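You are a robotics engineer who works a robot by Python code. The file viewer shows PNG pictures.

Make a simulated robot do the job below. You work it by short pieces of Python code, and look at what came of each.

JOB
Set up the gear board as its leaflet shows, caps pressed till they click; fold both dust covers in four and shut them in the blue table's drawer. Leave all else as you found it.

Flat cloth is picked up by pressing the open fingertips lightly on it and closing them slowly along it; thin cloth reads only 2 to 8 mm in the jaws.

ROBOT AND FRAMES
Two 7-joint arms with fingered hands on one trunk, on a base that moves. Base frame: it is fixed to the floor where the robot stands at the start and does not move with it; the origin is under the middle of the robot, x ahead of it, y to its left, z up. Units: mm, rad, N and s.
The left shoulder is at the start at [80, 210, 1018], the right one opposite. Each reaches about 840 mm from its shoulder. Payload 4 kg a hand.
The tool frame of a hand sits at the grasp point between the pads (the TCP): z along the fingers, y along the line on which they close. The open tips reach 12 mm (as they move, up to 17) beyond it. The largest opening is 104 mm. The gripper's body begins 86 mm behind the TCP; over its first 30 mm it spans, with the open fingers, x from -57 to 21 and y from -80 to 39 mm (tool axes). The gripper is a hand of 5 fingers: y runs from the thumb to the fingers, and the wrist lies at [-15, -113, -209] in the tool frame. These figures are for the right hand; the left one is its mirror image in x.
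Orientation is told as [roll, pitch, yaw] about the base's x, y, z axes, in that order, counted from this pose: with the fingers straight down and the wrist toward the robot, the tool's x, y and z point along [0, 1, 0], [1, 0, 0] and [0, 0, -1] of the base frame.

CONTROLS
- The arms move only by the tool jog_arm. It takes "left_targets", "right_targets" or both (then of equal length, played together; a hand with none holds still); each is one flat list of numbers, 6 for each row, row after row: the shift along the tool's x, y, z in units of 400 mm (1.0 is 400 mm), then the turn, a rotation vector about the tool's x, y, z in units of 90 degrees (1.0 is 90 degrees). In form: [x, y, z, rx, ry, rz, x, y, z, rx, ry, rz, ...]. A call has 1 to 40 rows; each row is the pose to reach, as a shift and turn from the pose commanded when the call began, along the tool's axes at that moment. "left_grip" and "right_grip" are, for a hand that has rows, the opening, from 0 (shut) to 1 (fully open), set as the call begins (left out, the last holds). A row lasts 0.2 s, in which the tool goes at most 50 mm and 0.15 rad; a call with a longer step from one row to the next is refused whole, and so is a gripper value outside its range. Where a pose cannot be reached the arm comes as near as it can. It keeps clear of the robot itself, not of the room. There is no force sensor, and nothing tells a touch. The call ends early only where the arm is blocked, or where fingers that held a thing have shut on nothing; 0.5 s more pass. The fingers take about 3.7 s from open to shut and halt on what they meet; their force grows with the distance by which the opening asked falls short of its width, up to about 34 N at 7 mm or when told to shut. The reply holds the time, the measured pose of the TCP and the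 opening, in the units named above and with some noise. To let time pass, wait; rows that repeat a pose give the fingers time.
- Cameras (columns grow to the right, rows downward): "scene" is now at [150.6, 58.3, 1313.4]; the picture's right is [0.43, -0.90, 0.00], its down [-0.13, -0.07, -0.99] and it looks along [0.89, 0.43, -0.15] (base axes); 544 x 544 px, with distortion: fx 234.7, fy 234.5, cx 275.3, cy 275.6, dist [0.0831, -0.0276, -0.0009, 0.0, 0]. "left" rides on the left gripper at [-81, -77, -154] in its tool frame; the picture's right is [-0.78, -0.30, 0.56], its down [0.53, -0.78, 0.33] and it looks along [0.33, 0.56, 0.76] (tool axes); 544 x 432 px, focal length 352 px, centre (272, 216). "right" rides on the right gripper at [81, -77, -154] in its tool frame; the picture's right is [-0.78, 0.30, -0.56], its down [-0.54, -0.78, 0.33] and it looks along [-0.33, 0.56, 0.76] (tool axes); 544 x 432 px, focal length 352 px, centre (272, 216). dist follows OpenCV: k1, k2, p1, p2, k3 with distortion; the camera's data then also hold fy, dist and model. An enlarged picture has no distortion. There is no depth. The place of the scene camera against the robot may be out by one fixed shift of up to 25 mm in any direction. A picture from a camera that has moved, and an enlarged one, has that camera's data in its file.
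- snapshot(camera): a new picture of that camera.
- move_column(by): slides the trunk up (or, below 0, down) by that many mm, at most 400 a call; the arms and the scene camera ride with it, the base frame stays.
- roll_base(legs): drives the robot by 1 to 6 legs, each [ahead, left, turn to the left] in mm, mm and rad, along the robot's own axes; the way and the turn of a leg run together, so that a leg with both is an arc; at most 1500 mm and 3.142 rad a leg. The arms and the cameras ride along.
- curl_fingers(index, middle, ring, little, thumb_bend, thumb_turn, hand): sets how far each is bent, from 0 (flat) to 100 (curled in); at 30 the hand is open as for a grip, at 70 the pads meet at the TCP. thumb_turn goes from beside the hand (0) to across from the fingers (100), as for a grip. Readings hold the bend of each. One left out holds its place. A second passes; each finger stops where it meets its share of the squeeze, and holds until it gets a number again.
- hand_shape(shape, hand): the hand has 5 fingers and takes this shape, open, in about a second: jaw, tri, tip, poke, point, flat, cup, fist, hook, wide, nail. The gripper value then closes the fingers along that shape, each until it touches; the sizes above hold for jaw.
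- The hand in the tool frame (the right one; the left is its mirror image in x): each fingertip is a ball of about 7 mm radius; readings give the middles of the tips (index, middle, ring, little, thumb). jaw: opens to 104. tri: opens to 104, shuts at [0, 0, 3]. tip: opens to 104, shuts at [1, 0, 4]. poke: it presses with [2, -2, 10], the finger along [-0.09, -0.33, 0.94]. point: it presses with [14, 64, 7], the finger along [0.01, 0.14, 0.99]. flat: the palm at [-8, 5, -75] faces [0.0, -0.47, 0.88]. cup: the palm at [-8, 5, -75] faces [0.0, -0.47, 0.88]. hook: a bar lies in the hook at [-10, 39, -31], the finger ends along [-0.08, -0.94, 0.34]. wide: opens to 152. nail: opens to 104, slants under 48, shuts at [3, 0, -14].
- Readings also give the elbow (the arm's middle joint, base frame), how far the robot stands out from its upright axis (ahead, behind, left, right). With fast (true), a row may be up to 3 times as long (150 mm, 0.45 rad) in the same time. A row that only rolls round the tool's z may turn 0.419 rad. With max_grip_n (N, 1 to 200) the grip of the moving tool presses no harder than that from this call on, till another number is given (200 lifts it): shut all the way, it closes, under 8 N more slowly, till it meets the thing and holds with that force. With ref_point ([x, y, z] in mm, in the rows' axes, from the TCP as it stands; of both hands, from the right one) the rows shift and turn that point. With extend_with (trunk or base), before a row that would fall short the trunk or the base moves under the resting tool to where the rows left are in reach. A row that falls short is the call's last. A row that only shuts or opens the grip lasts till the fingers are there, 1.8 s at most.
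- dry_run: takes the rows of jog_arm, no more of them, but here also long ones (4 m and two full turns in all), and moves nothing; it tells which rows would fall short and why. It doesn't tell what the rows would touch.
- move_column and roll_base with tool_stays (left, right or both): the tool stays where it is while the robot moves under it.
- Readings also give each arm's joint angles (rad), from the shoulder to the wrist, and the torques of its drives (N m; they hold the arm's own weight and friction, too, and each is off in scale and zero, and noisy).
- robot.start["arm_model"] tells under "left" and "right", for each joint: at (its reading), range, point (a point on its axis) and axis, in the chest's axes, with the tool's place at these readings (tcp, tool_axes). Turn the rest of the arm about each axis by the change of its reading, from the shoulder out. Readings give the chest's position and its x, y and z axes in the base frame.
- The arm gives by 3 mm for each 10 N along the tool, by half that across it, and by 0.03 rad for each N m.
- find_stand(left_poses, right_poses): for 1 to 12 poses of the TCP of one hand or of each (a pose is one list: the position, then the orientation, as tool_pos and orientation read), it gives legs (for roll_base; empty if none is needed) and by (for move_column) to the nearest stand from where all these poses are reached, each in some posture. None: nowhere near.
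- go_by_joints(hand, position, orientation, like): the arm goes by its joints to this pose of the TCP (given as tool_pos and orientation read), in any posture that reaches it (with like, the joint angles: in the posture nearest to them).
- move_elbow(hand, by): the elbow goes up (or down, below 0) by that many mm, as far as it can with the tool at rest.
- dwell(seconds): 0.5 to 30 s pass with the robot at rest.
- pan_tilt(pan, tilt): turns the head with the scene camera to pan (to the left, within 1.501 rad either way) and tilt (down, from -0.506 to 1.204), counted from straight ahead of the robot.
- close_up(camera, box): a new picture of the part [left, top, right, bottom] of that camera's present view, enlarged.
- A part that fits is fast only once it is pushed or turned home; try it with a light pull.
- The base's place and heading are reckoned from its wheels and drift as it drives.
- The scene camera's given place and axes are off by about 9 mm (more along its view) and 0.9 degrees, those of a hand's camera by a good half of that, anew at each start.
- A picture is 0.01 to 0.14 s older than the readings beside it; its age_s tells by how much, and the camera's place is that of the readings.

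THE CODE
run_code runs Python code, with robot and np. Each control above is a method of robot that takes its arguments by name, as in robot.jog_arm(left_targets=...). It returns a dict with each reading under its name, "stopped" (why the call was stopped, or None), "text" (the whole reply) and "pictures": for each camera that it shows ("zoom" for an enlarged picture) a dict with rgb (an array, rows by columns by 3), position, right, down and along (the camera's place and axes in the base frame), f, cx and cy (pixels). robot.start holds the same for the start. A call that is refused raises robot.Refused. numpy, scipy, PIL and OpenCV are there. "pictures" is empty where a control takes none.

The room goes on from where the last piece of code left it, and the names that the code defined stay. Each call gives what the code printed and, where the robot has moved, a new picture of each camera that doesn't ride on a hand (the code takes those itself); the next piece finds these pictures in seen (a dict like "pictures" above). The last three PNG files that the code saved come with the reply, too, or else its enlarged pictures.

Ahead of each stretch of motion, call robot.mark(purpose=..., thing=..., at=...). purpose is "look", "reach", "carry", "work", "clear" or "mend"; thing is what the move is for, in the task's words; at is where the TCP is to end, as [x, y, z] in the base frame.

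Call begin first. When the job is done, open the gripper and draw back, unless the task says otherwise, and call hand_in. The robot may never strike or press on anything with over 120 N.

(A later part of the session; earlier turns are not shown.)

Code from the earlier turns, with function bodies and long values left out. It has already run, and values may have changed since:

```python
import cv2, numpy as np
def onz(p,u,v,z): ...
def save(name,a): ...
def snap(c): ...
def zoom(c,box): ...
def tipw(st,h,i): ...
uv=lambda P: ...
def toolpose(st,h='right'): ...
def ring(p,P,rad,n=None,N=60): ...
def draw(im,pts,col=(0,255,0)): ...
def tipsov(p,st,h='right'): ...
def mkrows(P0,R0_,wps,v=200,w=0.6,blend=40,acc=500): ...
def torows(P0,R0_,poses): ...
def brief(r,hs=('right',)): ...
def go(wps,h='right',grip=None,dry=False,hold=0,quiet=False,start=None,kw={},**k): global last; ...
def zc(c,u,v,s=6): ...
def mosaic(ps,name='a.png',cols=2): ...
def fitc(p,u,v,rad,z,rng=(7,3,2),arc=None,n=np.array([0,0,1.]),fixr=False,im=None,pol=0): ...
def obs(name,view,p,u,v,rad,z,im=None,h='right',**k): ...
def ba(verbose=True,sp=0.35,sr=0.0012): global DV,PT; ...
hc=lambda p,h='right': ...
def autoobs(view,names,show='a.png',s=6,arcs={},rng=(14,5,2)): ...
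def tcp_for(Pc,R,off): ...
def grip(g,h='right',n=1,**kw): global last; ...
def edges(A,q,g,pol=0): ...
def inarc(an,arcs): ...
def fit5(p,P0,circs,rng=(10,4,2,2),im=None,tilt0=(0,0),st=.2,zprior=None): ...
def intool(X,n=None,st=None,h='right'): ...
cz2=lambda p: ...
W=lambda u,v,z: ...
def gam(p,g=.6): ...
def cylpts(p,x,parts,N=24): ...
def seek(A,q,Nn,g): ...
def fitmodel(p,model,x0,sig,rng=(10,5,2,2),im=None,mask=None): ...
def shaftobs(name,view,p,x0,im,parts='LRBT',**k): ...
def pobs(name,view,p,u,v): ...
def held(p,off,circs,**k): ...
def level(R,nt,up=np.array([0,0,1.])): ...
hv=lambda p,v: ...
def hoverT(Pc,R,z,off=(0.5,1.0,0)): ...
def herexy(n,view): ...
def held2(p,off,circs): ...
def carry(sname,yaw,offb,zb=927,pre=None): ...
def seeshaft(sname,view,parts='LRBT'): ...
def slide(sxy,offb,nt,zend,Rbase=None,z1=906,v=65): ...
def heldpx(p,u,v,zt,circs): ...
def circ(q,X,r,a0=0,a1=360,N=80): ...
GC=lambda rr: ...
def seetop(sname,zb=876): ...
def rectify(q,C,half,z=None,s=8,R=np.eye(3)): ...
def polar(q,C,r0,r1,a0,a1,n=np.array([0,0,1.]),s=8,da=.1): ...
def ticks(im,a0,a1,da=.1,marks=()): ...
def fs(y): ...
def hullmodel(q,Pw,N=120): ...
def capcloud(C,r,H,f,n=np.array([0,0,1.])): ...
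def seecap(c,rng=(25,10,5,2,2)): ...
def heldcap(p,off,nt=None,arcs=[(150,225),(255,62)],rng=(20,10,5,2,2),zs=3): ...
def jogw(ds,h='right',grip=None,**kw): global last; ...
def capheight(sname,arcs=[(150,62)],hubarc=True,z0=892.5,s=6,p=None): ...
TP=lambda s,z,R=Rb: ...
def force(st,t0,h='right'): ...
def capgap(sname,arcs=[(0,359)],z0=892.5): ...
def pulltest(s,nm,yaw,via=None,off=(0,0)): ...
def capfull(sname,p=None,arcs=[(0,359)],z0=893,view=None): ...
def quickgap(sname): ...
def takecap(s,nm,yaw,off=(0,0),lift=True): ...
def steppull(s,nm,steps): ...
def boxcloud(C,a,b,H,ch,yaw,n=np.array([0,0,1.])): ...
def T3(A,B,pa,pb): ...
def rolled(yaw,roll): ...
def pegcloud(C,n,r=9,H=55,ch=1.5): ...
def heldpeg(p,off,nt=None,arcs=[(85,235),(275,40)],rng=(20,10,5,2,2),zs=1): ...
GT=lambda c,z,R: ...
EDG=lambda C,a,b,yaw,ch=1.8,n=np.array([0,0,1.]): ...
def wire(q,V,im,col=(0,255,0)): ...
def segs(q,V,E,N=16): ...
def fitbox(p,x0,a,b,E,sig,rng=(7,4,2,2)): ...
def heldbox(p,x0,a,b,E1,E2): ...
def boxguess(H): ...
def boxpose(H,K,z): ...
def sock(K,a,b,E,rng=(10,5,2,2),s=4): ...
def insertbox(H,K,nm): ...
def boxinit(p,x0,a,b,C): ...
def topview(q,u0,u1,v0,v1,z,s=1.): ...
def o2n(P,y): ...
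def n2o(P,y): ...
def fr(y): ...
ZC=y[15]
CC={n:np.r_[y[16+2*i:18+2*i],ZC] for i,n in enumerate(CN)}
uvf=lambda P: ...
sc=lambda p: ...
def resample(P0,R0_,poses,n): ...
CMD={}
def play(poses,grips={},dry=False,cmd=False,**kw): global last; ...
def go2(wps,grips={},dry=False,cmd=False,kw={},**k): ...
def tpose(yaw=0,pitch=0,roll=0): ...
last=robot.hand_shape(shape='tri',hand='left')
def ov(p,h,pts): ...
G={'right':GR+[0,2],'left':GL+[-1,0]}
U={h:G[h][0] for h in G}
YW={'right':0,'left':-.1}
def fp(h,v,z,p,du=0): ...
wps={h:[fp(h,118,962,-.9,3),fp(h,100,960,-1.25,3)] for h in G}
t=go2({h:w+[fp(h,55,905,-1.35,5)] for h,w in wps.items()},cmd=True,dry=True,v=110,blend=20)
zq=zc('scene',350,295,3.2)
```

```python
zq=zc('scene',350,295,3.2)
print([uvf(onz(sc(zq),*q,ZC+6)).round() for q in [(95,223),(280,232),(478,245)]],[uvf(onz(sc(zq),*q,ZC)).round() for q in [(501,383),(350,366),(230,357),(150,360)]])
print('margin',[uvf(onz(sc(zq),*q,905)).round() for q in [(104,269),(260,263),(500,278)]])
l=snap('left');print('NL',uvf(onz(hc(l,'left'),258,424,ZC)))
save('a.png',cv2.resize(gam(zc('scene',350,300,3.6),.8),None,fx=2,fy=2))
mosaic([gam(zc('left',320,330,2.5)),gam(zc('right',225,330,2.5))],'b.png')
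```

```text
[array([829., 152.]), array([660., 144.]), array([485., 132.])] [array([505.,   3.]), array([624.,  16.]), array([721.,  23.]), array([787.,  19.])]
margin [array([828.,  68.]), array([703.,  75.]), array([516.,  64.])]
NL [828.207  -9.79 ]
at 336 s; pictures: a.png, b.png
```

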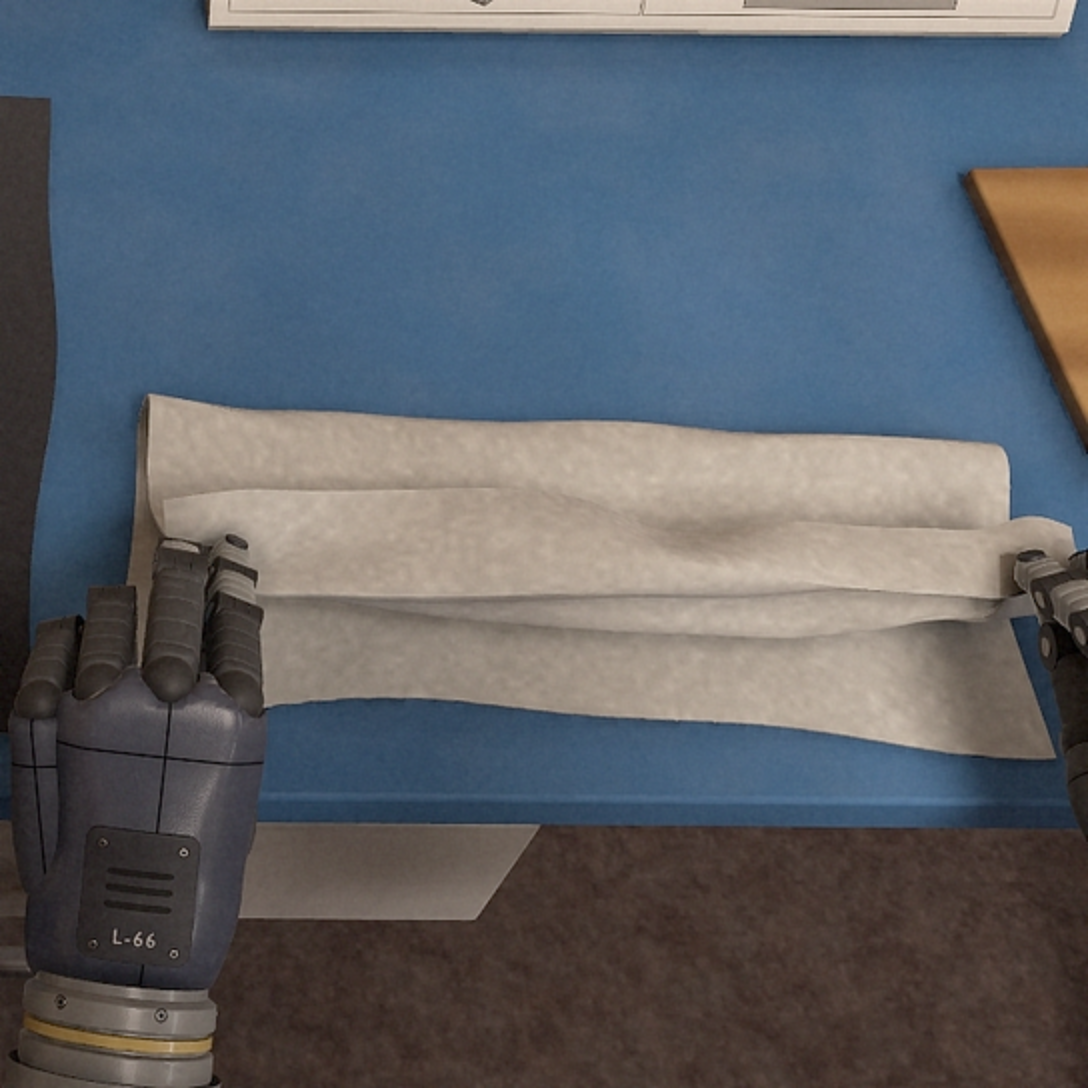

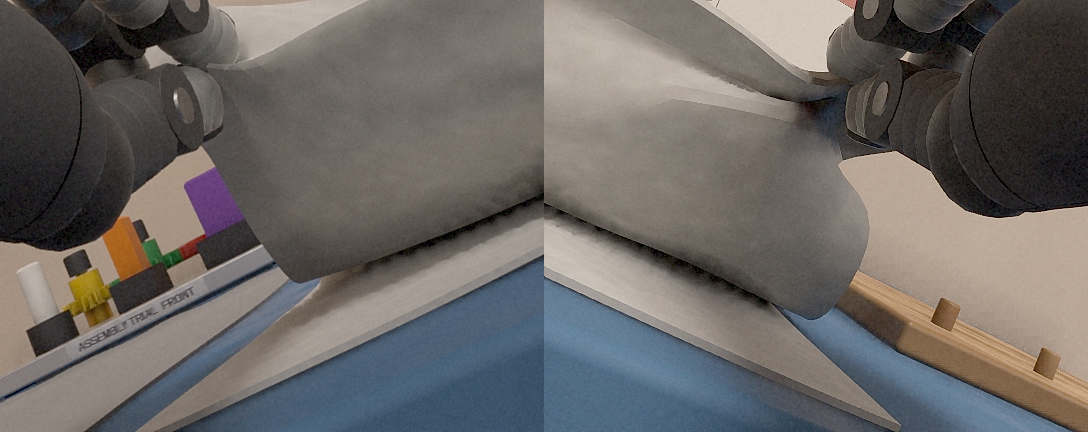

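```python
EX={'left':0,'right':14}
wps={h:[fp(h,95,935,-1.3,4),fp(h,150+EX[h]/2,948,-1.25,4),fp(h,178+EX[h]/2,940,-1.25,4)] for h in G}
robot.mark(purpose='work',thing='light dust cover',at=list(W(U['right'],100,897)))
go2(wps,cmd=True,v=110,acc=250,blend=20)
a=zc('scene',350,290,3.2)
go2({h:[fp(h,135+EX[h],925,-1.3,4),fp(h,86+EX[h],897,-1.3,5)] for h in G},cmd=True,v=100,acc=250,blend=20)
zq=zc('scene',350,295,3.2)
mosaic([gam(a,.8),gam(zq,.8),gam(zc('left',320,330,2.)),gam(zc('right',225,330,2.))],'a.png')
save('b.png',topview(sc(zq),440,900,-60,260,ZC+4,2))
```

```text
right pos [859.3, -12.7, 940.2] ori [0.005, -1.246, -0.258] w 0.0 elbow [436.0, 262.0, 940.0] stopped None t 338.4
left pos [928.1, 281.5, 939.8] ori [0.002, -1.255, -0.368] w 0.0 elbow [735.0, 656.0, 1017.1] stopped None t 338.4
right pos [777.9, 10.2, 898.1] ori [0.003, -1.299, -0.253] w 0.0 elbow [373.0, 277.0, 946.0] stopped None t 340.4
left pos [839.4, 305.9, 897.6] ori [-0.023, -1.302, -0.344] w 0.0 elbow [696.0, 658.0, 988.0] stopped None t 340.4
at 341 s; pictures: scene, a.png, b.png
```

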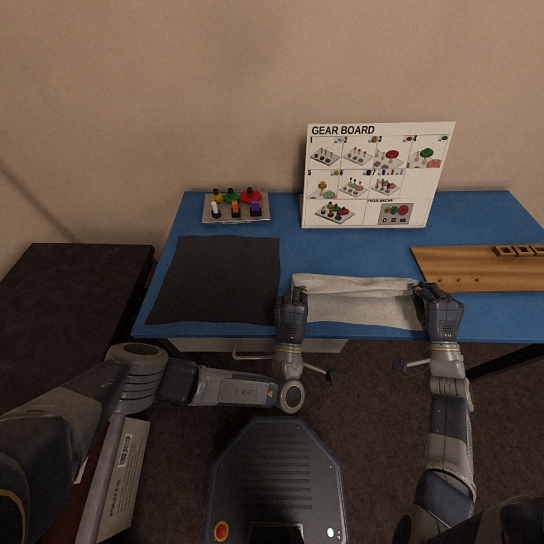

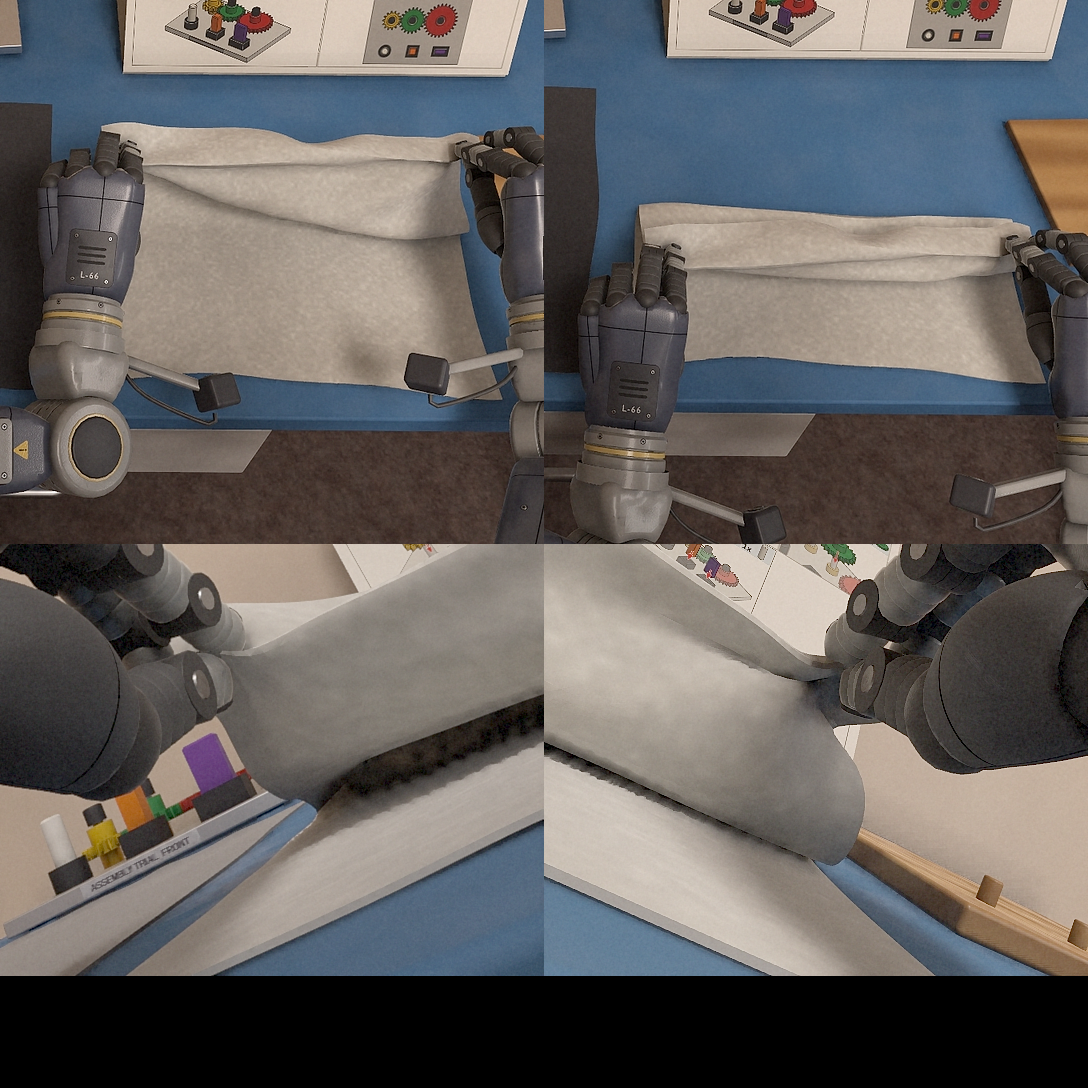

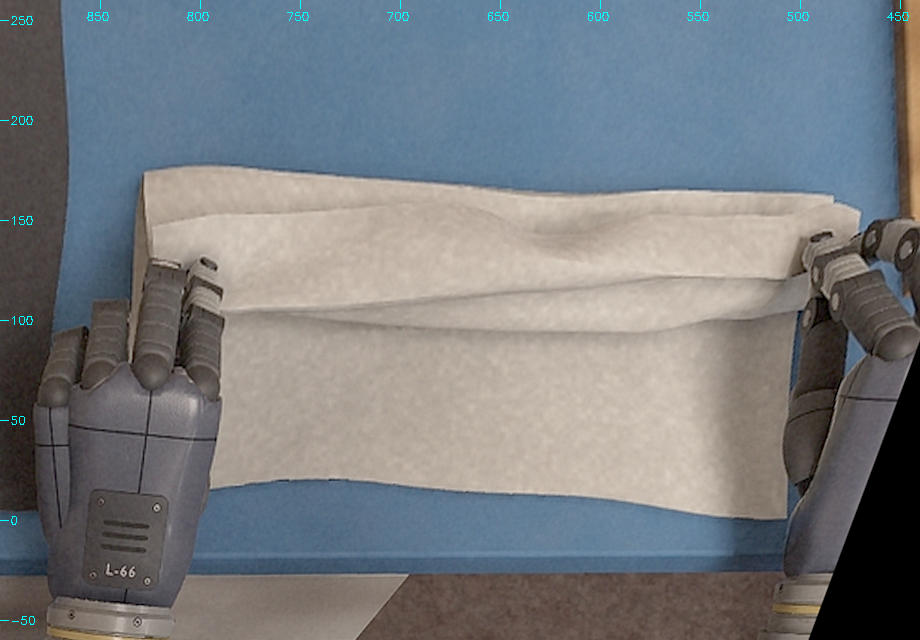

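```python
EX={'left':0,'right':6}
go2({h:[fp(h,62+EX[h],875,-.85,11)] for h in G},cmd=True,v=90,acc=250)
a=zc('scene',350,295,3.2)
robot.mark(purpose='clear',thing='light dust cover',at=list(W(U['right']+11,10,900)))
play({h:[fp(h,v+EX[h],z,-.85,11) for v,z in ((62,875),(61,876),(57,878),(48,880),(34,882),(18,886),(4,893),(-5,903))] for h in G},{'left':.2,'right':.2},cmd=True)
zq=zc('scene',350,295,3.2)
mosaic([gam(a,.8),gam(zq,.8),gam(snap('left')),gam(snap('right'))],'a.png')
save('b.png',topview(sc(zq),440,900,-60,260,ZC+4,2))
```

```text
right pos [748.2, 23.7, 876.1] ori [0.01, -0.852, -0.262] w 0.0 elbow [291.0, 259.0, 973.0] stopped None t 342.5
left pos [817.8, 317.9, 875.1] ori [0.0, -0.859, -0.363] w 0.0 elbow [695.0, 695.0, 988.9] stopped None t 342.5
right pos [683.1, 39.9, 904.0] ori [-0.002, -0.85, -0.251] w 21.6 elbow [239.0, 288.0, 1009.0] stopped None t 345.9
left pos [754.9, 335.9, 902.6] ori [0.002, -0.853, -0.363] w 21.8 elbow [682.0, 697.0, 982.0] stopped None t 345.9
at 346 s; pictures: scene, a.png, b.png
```

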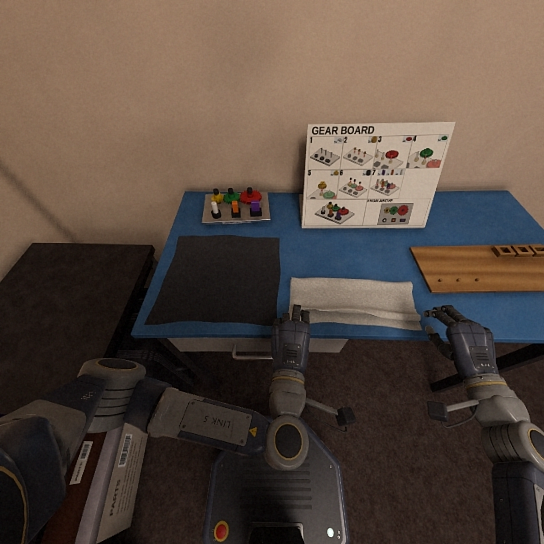

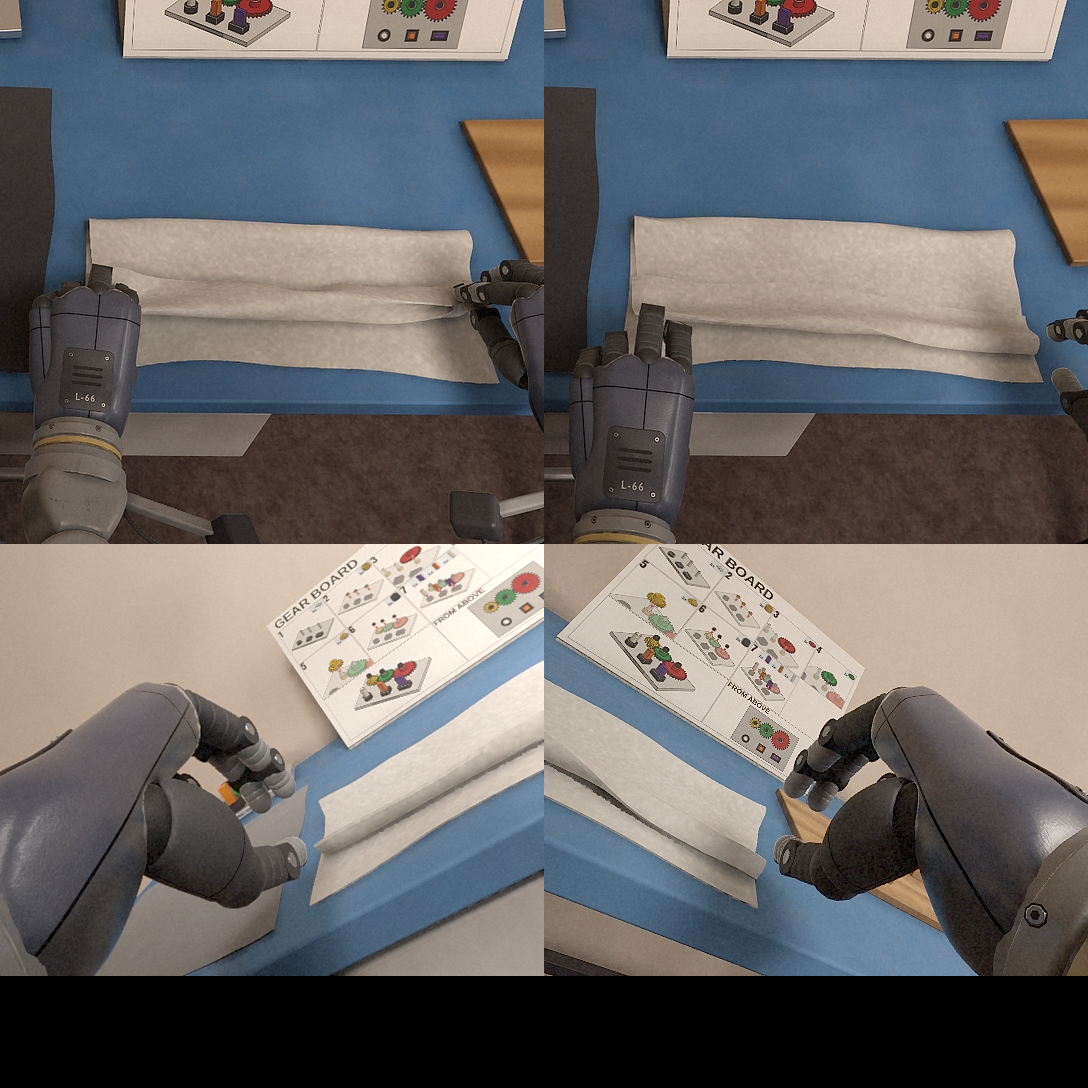

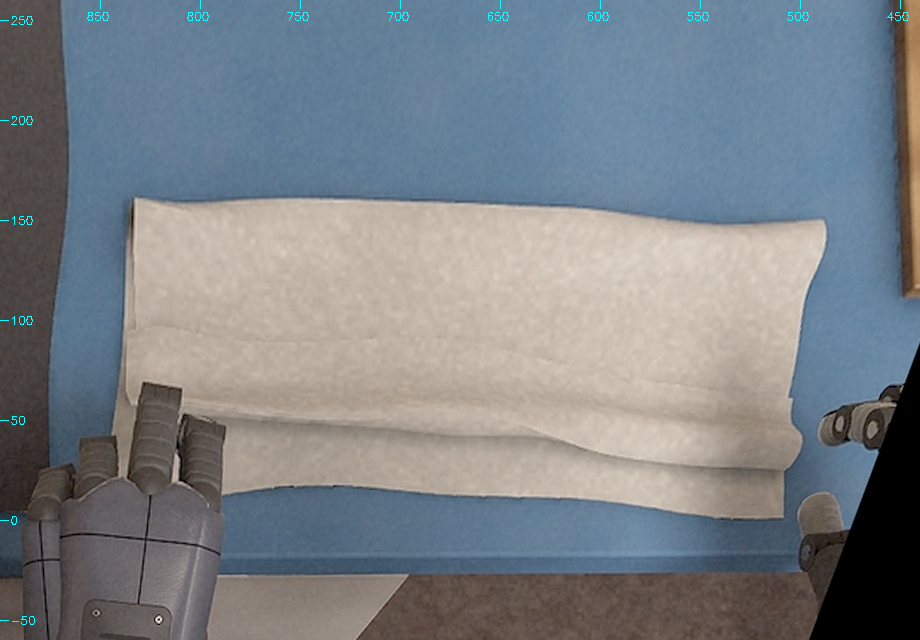

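```python
robot.mark(purpose='mend',thing='light dust cover',at=list(W(560,50,870)))
BU={'left':775,'right':560};BY={'left':-.3,'right':.3};BV={'left':112,'right':90}
ball=np.array([0,42,3.8])
def bp(h,v,z): R=tpose(BY[h],.2);return (W(BU[h],v,z)-R@ball,R)
wps={h:[bp(h,BV[h]-30,905),bp(h,BV[h],875)] for h in G}
t=go2({h:w+[bp(h,BV[h],853),bp(h,-25,853)] for h,w in wps.items()},dry=True,v=150,blend=15);print(t);assert t.startswith('every')
go2(wps,{'left':.68,'right':.68},v=170,blend=20)
print(last['left_fingertips'],last['right_fingertips'])
mosaic([gam(zc('left',320,260,2.),.8),gam(zc('right',225,260,2.),.8)],'a.png')
```

```text
every row is in reach
left fingertips at the last pose, as now bent (base frame): [[698.0, 298.0, 858.0], [707.0, 312.0, 857.0], [706.0, 333.0, 921.0], [711.0, 344.0, 927.0], [672.0, 324.0, 866.0]]
right fingertips at the last pose, as now bent (base frame): [[644.0, 92.0, 858.0], [645.0, 75.0, 857.0], [633.0, 58.0, 920.0], [634.0, 47.0, 927.0], [610.0, 82.0, 865.0]]
right pos [738.6, 53.4, 887.3] ori [0.0, 0.203, 0.035] w 69.7 elbow [475.9, 197.0, 949.0] stopped None t 350.8
left pos [821.5, 279.2, 886.8] ori [0.002, 0.201, -0.557] w 69.5 elbow [740.0, 615.0, 1026.0] stopped None t 350.8
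[[-9.1, 41.8, 4.8], [8.0, 43.7, 3.6], [25.5, -7.4, -56.3], [37.5, -9.1, -61.8], [0.1, -42.9, 3.8]] [[9.1, 42.6, 3.6], [-8.5, 41.8, 4.2], [-24.9, -7.0, -54.4], [-36.7, -8.2, -62.4], [0.2, -43.1, 2.7]]
at 351 s; pictures: scene, a.png
```

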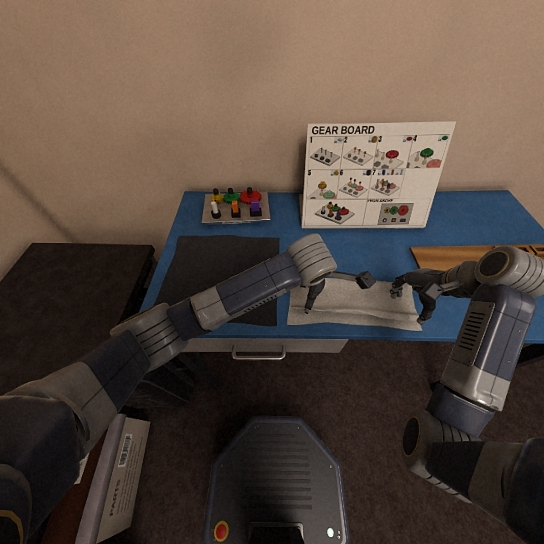

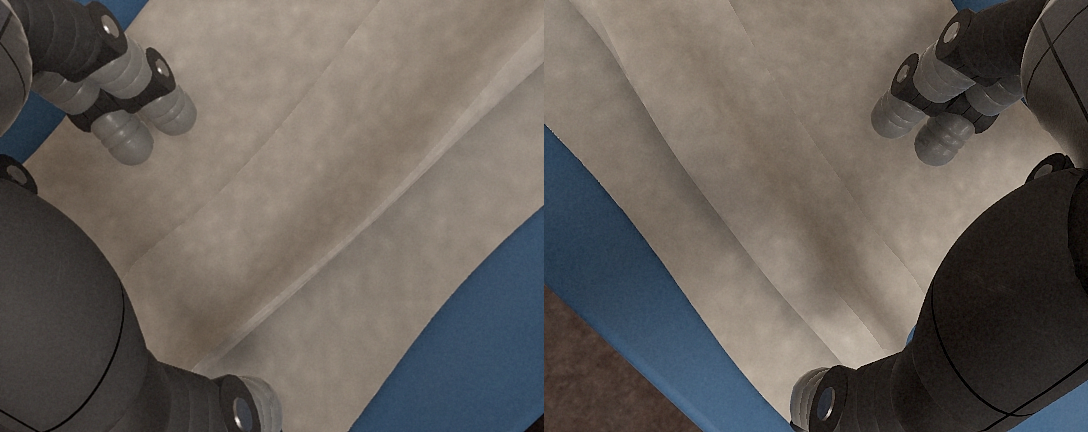

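```python
go2({h:[bp(h,BV[h]-3,852.5),bp(h,BV[h]-62,852.5)] for h in G},v=60,acc=200,blend=6)
print([[tipw(last,h,i)[2].round(1) for i in (0,1,4)] for h in G])
zq=zc('scene',350,295,3.2)
mosaic([gam(zc('left',320,260,2.),.8),gam(zc('right',225,260,2.),.8),gam(zq,.8)],'a.png',3)
```

```text
right pos [680.1, 69.4, 864.3] ori [0.0, 0.196, 0.044] w 69.7 elbow [433.0, 244.0, 940.0] stopped None t 352.9
left pos [760.9, 294.9, 864.6] ori [-0.005, 0.199, -0.557] w 69.7 elbow [711.0, 632.0, 999.0] stopped None t 352.9
[[np.float64(852.5), np.float64(852.0), np.float64(870.0)], [np.float64(851.7), np.float64(852.4), np.float64(869.4)]]
at 353 s; pictures: scene, a.png
```

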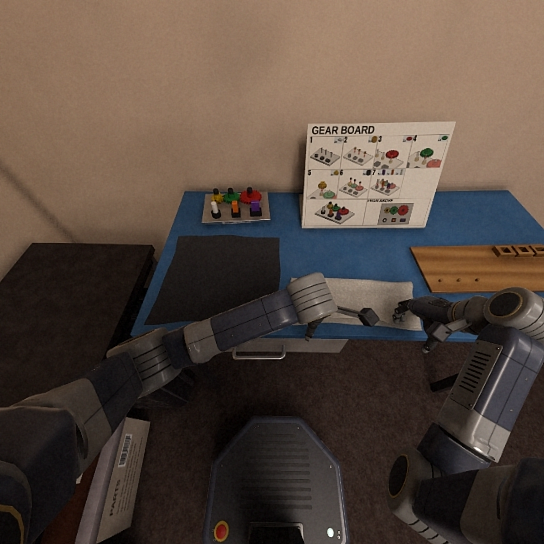

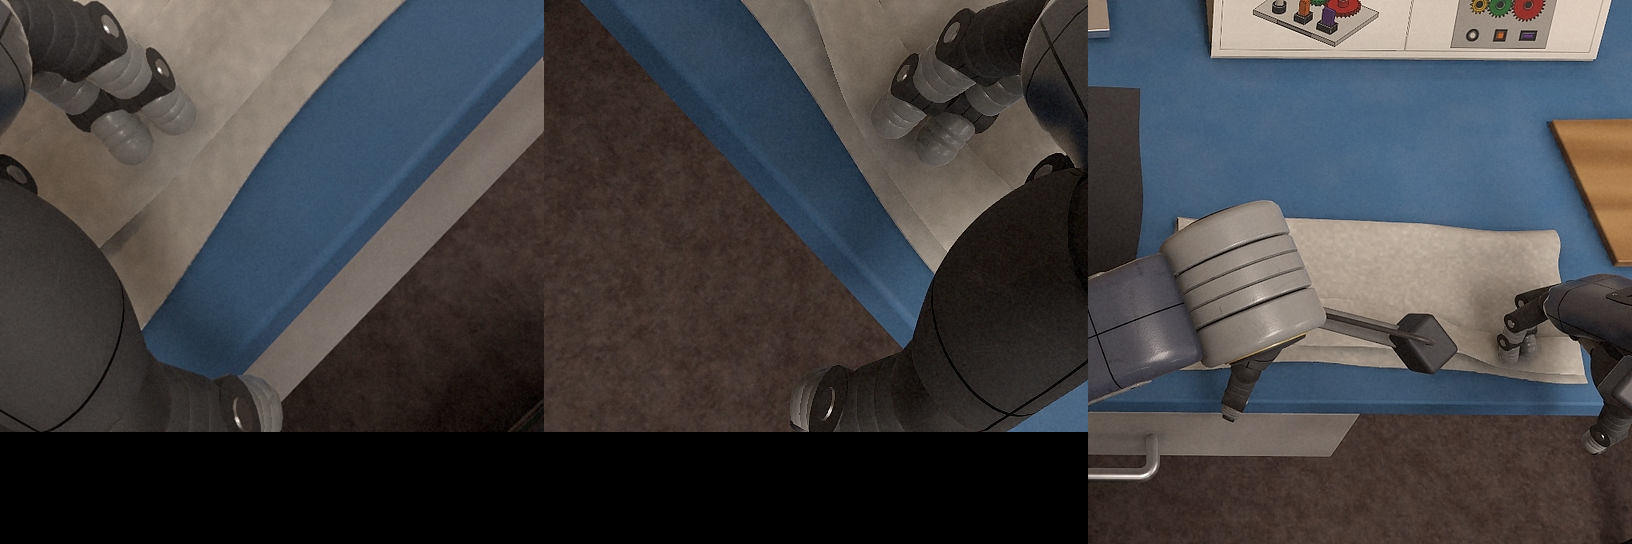

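```python
go2({h:[bp(h,BV[h]-120,851.5),bp(h,BV[h]-135,880),bp(h,BV[h]-125,930)] for h in G},cmd=True,v=70,acc=200,blend=8)
zq=zc('scene',350,295,3.2)
mosaic([gam(snap('left'),.8),gam(snap('right'),.8),gam(zq,.8)],'a.png',3)
```

```text
right pos [618.6, 85.6, 941.9] ori [0.005, 0.197, 0.047] w 69.7 elbow [391.0, 195.0, 947.0] stopped None t 356.0
left pos [700.7, 311.1, 941.9] ori [-0.007, 0.201, -0.559] w 69.7 elbow [717.0, 607.0, 1007.0] stopped None t 356.0
at 356 s; pictures: scene, a.png
```

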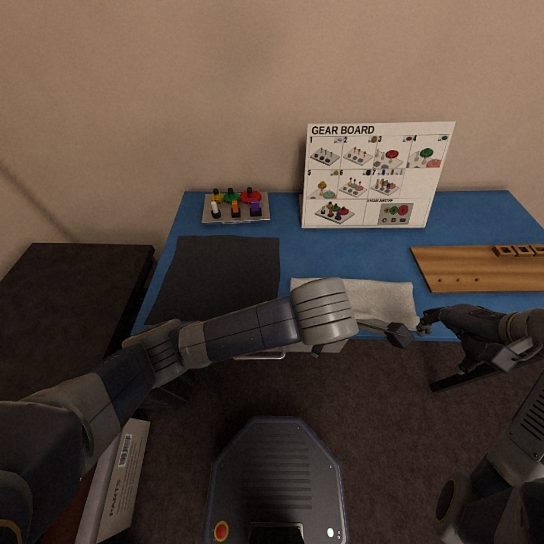

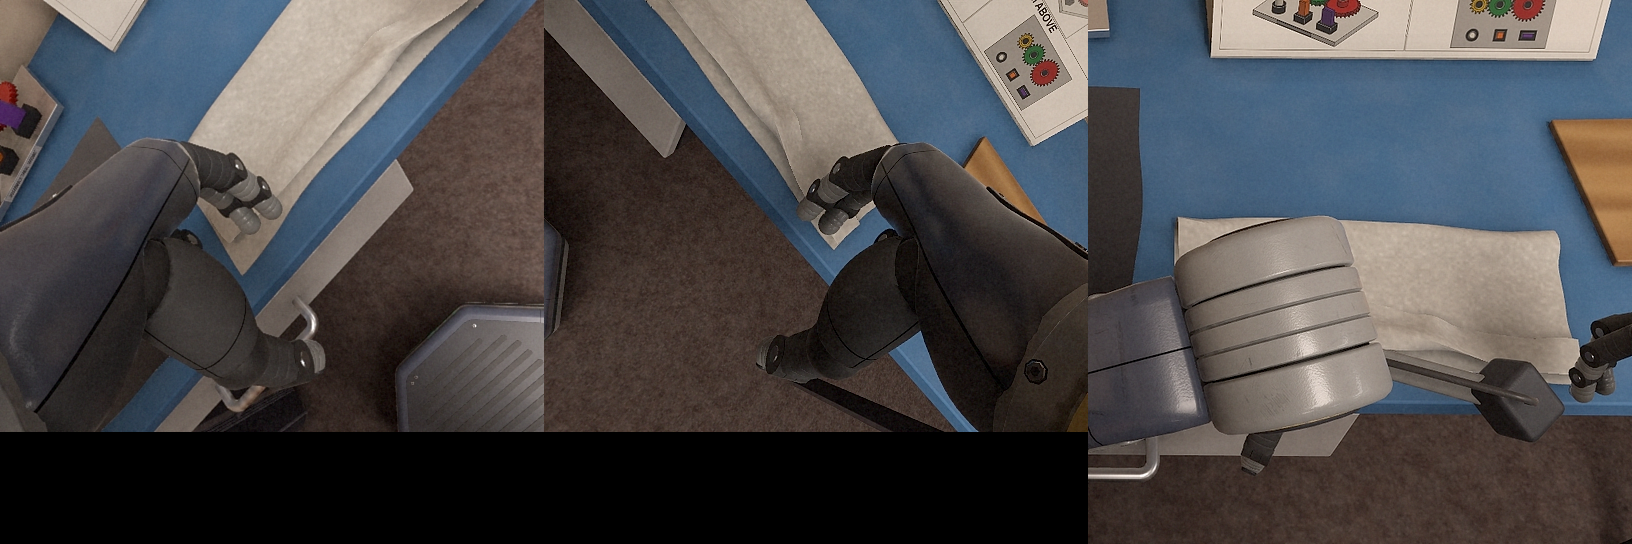

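```python
def stretch(im,lo=1,hi=99):
    g=im.astype(float);m=g.sum(2)>0;a,b=np.percentile(g[m].mean(1),[lo,hi]);return np.clip((g-a)/(b-a)*255,0,255).astype(np.uint8)
la=zoom('left',[200,0,500,238]);ra=zoom('right',[60,0,360,238]);lb=zc('left',250,225,4);rb=zc('right',265,170,3.5)
mosaic([gam(p,.9) for p in (la,ra,lb,rb)],'a.png')
save('b.png',np.vstack([topview(hc(snap('left'),'left'),440,900,-50,190,ZC+3,2),topview(hc(snap('right')),440,900,-50,190,ZC+3,2)]))
```

```text
at 356 s; pictures: a.png, b.png
```

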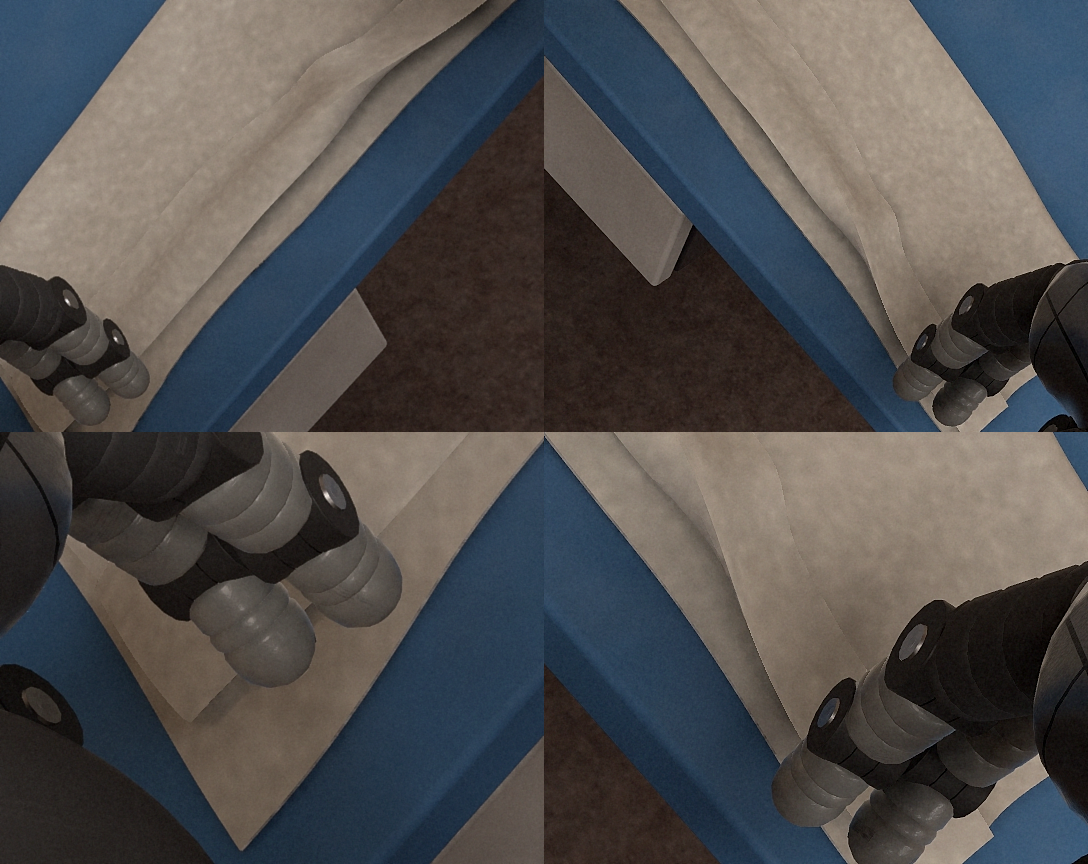

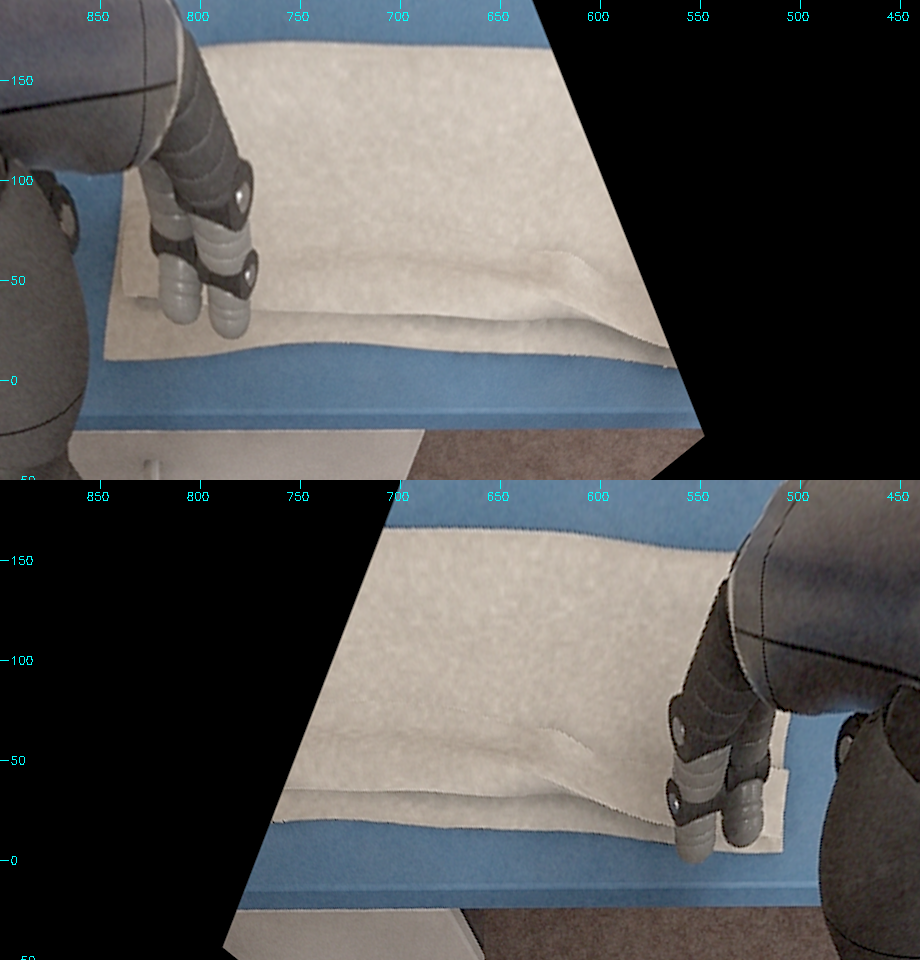

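```python
p=snap('scene'); l=snap('left'); r=snap('right')
print(p.keys())
save(p['rgb'],'s.png'); save(l['rgb'],'l.png'); save(r['rgb'],'r.png')
brief(last,['left','right'])
import inspect
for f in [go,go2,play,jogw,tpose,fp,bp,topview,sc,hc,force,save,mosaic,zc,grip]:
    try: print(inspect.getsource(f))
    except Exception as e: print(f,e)
```

```text
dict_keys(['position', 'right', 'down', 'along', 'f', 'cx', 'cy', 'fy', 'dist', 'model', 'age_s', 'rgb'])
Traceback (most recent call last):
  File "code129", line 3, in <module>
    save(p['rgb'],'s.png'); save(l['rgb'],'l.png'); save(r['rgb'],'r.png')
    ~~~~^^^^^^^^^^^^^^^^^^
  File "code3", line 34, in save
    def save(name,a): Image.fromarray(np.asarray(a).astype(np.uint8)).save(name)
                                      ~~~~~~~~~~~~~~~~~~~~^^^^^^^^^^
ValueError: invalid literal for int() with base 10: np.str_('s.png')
at 356 s; pictures: none, as the robot has not moved
```

```python
save('s.png',p['rgb']); save('l.png',l['rgb']); save('r.png',r['rgb'])
brief(last,['left','right'])
```

```text
left pos [700.7, 311.1, 941.9] ori [-0.007, 0.201, -0.559] w 69.7 elbow [717.0, 607.0, 1007.0] stopped None t 356.0
right pos [618.6, 85.6, 941.9] ori [0.005, 0.197, 0.047] w 69.7 elbow [391.0, 195.0, 947.0] stopped None t 356.0
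at 356 s; pictures: s.png, l.png, r.png
```

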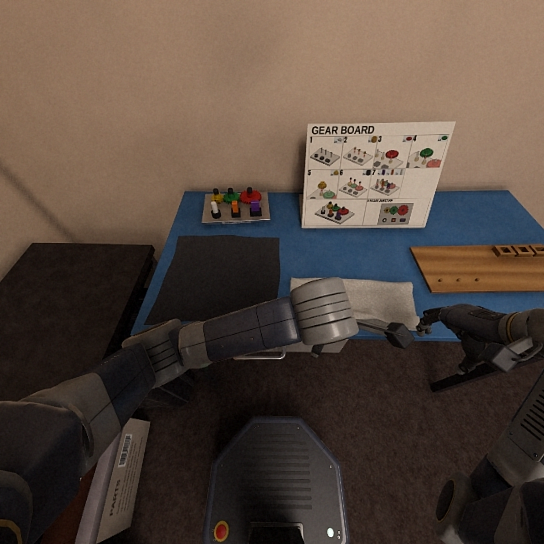

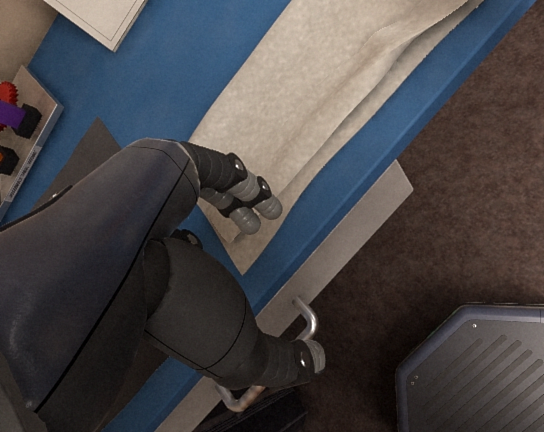

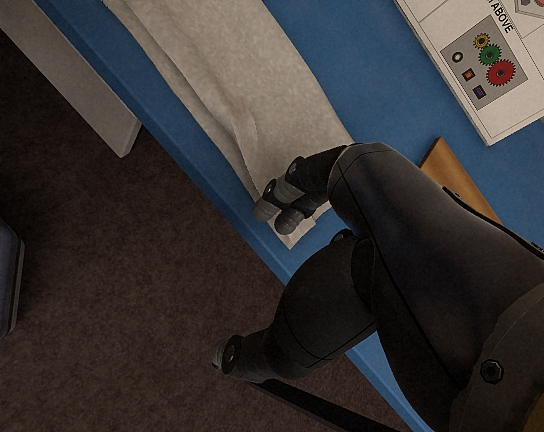

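```python
L=hc(l,'left');Rr=hc(r,'right')
a=topview(L,470,900,-40,200,846,2);b=topview(Rr,470,900,-40,200,846,2)
mosaic([a,b],'a.png',1)
print(BU,BY,U,YW,ball)
print(CMD)
for h in ['left','right']: print(uvf(np.array(last[h+'_tool_pos'])), last[h+'_fingertips'], last[h+'_joint angles'])
z1=zoom('right',[130,0,380,260]); z2=zoom('left',[180,0,500,290])
mosaic([gam(z1['rgb']),gam(z2['rgb'])],'b.png',2)
```

```text
{'left': 775, 'right': 560} {'left': -0.3, 'right': 0.3} {'right': np.float64(509.5), 'left': np.float64(812.7)} {'right': 0, 'left': -0.1} [ 0.  42.   3.8]
{'right': (array([618.341,  85.74 , 942.068]), array([[-0.043,  0.979, -0.198],
       [ 0.999,  0.042, -0.008],
       [ 0.   , -0.199, -0.98 ]])), 'left': (array([700.429, 311.152, 942.068]), array([[ 0.529,  0.832, -0.169],
       [ 0.849, -0.518,  0.105],
       [-0.   , -0.199, -0.98 ]]))}
[786.96  -51.328] [[-9.1, 41.8, 4.8], [8.0, 43.7, 3.6], [25.5, -7.4, -56.3], [37.5, -9.1, -61.8], [0.1, -42.9, 3.8]] [-0.119, 0.714, -1.11, 1.868, 0.298, -1.897, 1.049]
[547.99  -73.317] [[9.1, 42.6, 3.6], [-8.5, 41.8, 4.2], [-24.9, -7.0, -54.4], [-36.7, -8.2, -62.4], [0.2, -43.1, 2.7]] [1.653, 0.258, -0.991, 2.222, 0.641, -1.984, -0.567]
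at 356 s; pictures: a.png, b.png
```

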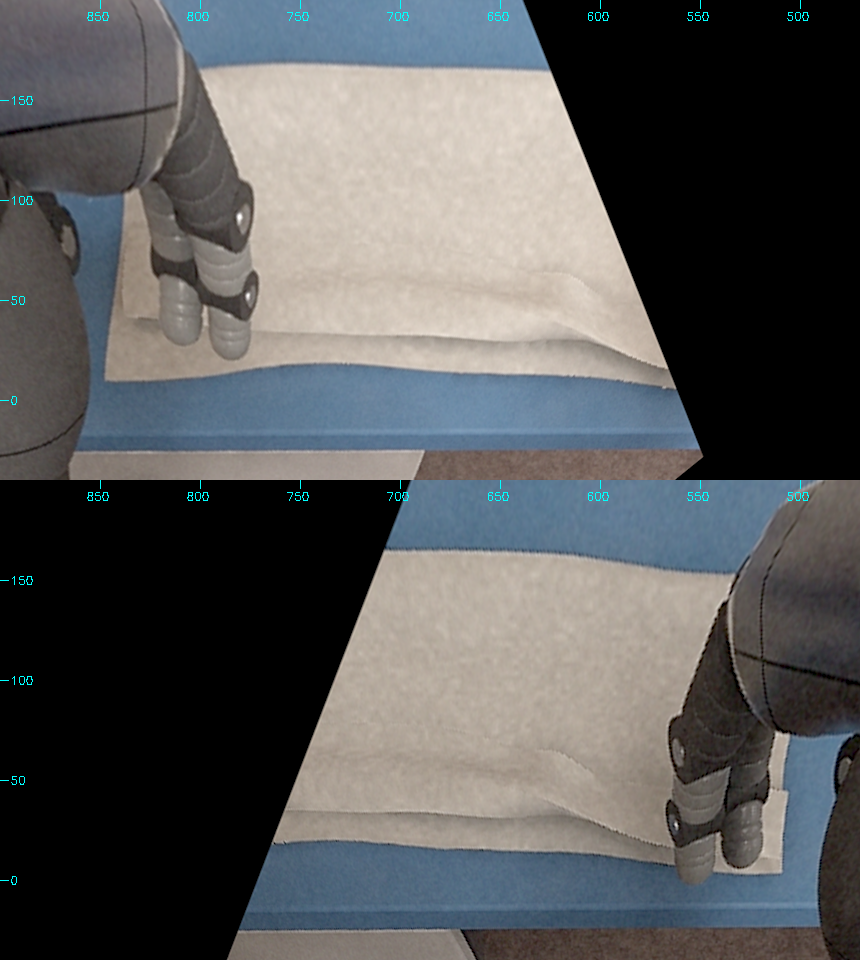

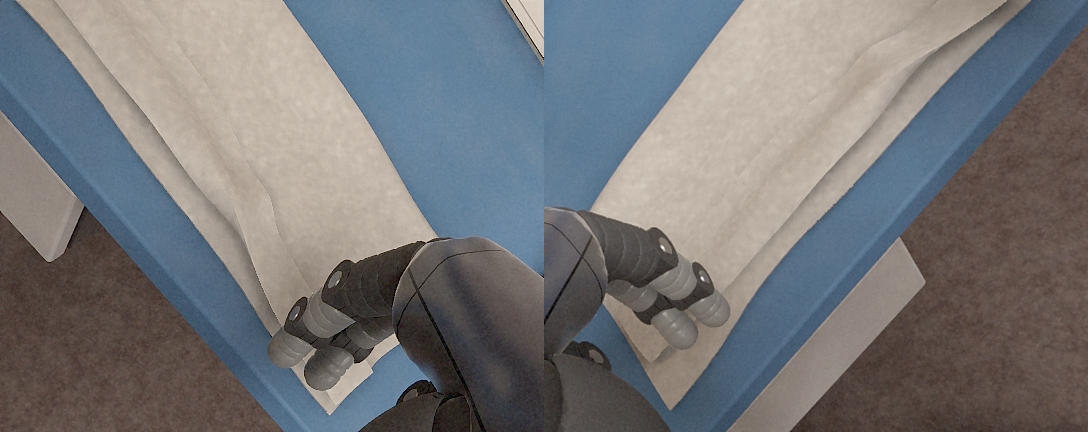

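```python
def avgz(c,box,n=4):
    ps=[zoom(c,box) for _ in range(n)];q=dict(ps[0]);q['rgb']=np.mean([x['rgb'].astype(float) for x in ps],0);return q
def con(a,lo=2,hi=99.5):
    a=np.asarray(a,float);g=a.mean(2);l_,h_=np.percentile(g,lo),np.percentile(g,hi);return np.clip((a-l_)/(h_-l_),0,1)*255
za=avgz('right',[190,90,340,260]);zb=avgz('left',[190,170,330,290]);zc_=avgz('left',[280,0,480,190]);zd=avgz('right',[130,0,290,160])
mosaic([con(x['rgb'],30) for x in (za,zb,zc_,zd)],'a.png',2)
```

```text
at 356 s; pictures: a.png
```

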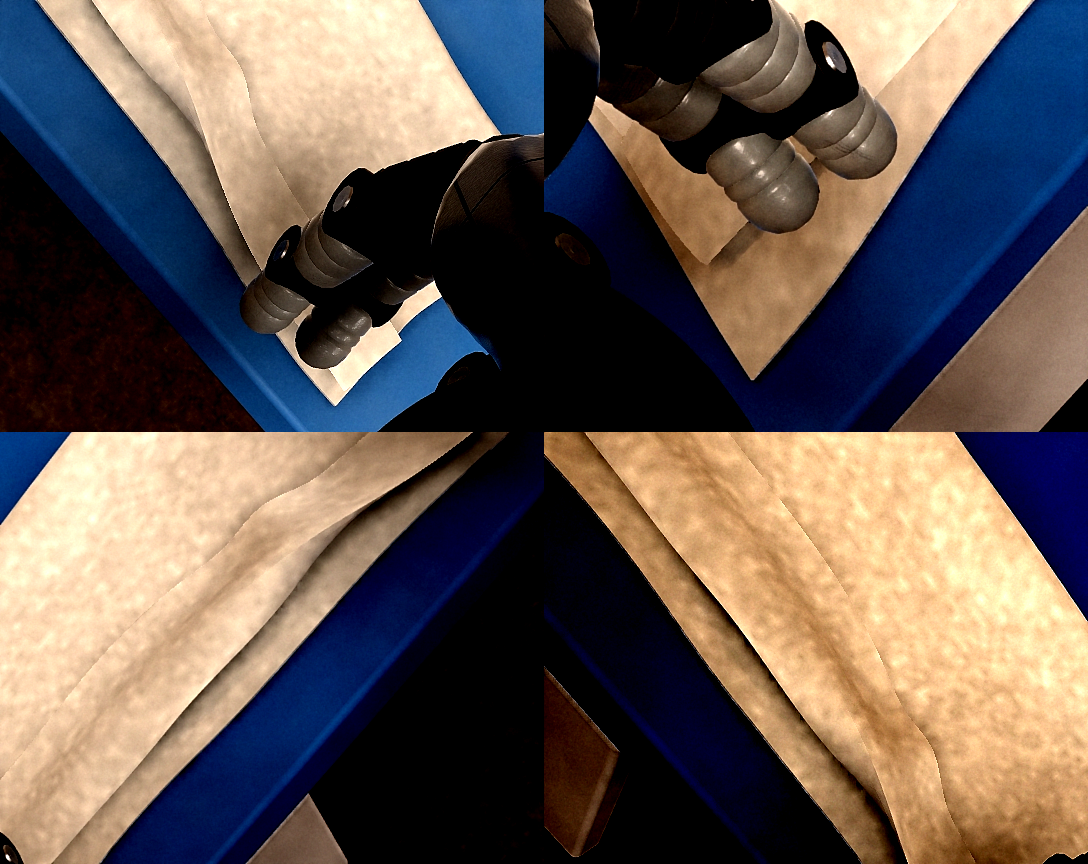

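```python
print({k:np.round(uvf(v),1) for k,v in CC.items()} if isinstance(CC,dict) else CC)
def pts(q,h,px,z=846): 
    c=hc(q,h);return np.array([uvf(onz(c,a,b,z)) for a,b in px]).round(1)
print('R free',pts(za,'right',[(205,15),(240,65),(257,130),(285,180),(310,213),(400,338)]))
print('R crease',pts(za,'right',[(110,25),(180,103),(213,165),(235,225),(255,265),(346,390)],850))
print('R lower',pts(za,'right',[(60,30),(150,150),(245,280),(335,405)],841))
print('L crease',pts(zb,'left',[(712-544,263),(890-544,80),(950-544,5)],850))
print('L free',pts(zb,'left',[(628-544,135)],846))
print('L free2',pts(zc_,'left',[(5,770-432),(100,665-432),(200,565-432),(260,505-432),(340,468-432)],846))
print('L lower',pts(zb,'left',[(753-544,380),(870-544,230),(1030-544,5)],841))
print(uvf(np.array(hc(za,'right')['position'])),za['position'],uvf(np.array(hc(zb,'left')['position'])))
```

```text
{'dNL': array([1219.5,    7.5]), 'dNR': array([875.4,   6.9]), 'dFR': array([870.2, 332.3]), 'dFL': array([1214.,  331.]), 'lNL': array([838.2,   9.3]), 'lNR': array([496.8,   9. ]), 'lFR': array([489.5, 331.1]), 'lFL': array([833.7, 333.9])}
R free [[645.   66.6]
 [623.6  65. ]
 [601.7  52.8]
 [581.4  48.6]
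 [566.2  48.1]
 [507.4  44.4]]
R crease [[659.7  29.6]
 [625.7  31.6]
 [602.5  26. ]
 [582.   17.5]
 [567.1  13.4]
 [511.8   9.3]]
R lower [[669.1  18.6]
 [620.1  15.7]
 [564.4  11.5]
 [508.    6.8]]
L crease [[834.4  38.7]
 [768.   32.6]
 [744.8  33. ]]
L free [[831.4  88.7]]
L free2 [[751.1  80.4]
 [695.   75.6]
 [644.1  67.9]
 [615.6  63.6]
 [592.8  46.8]]
L lower [[849.8  12.4]
 [800.   14.7]
 [732.7  21.2]]
[ 607.903 -142.008] [ 569.3  164.4 1107.6] [ 723.973 -122.753]
at 356 s; pictures: none, as the robot has not moved
```

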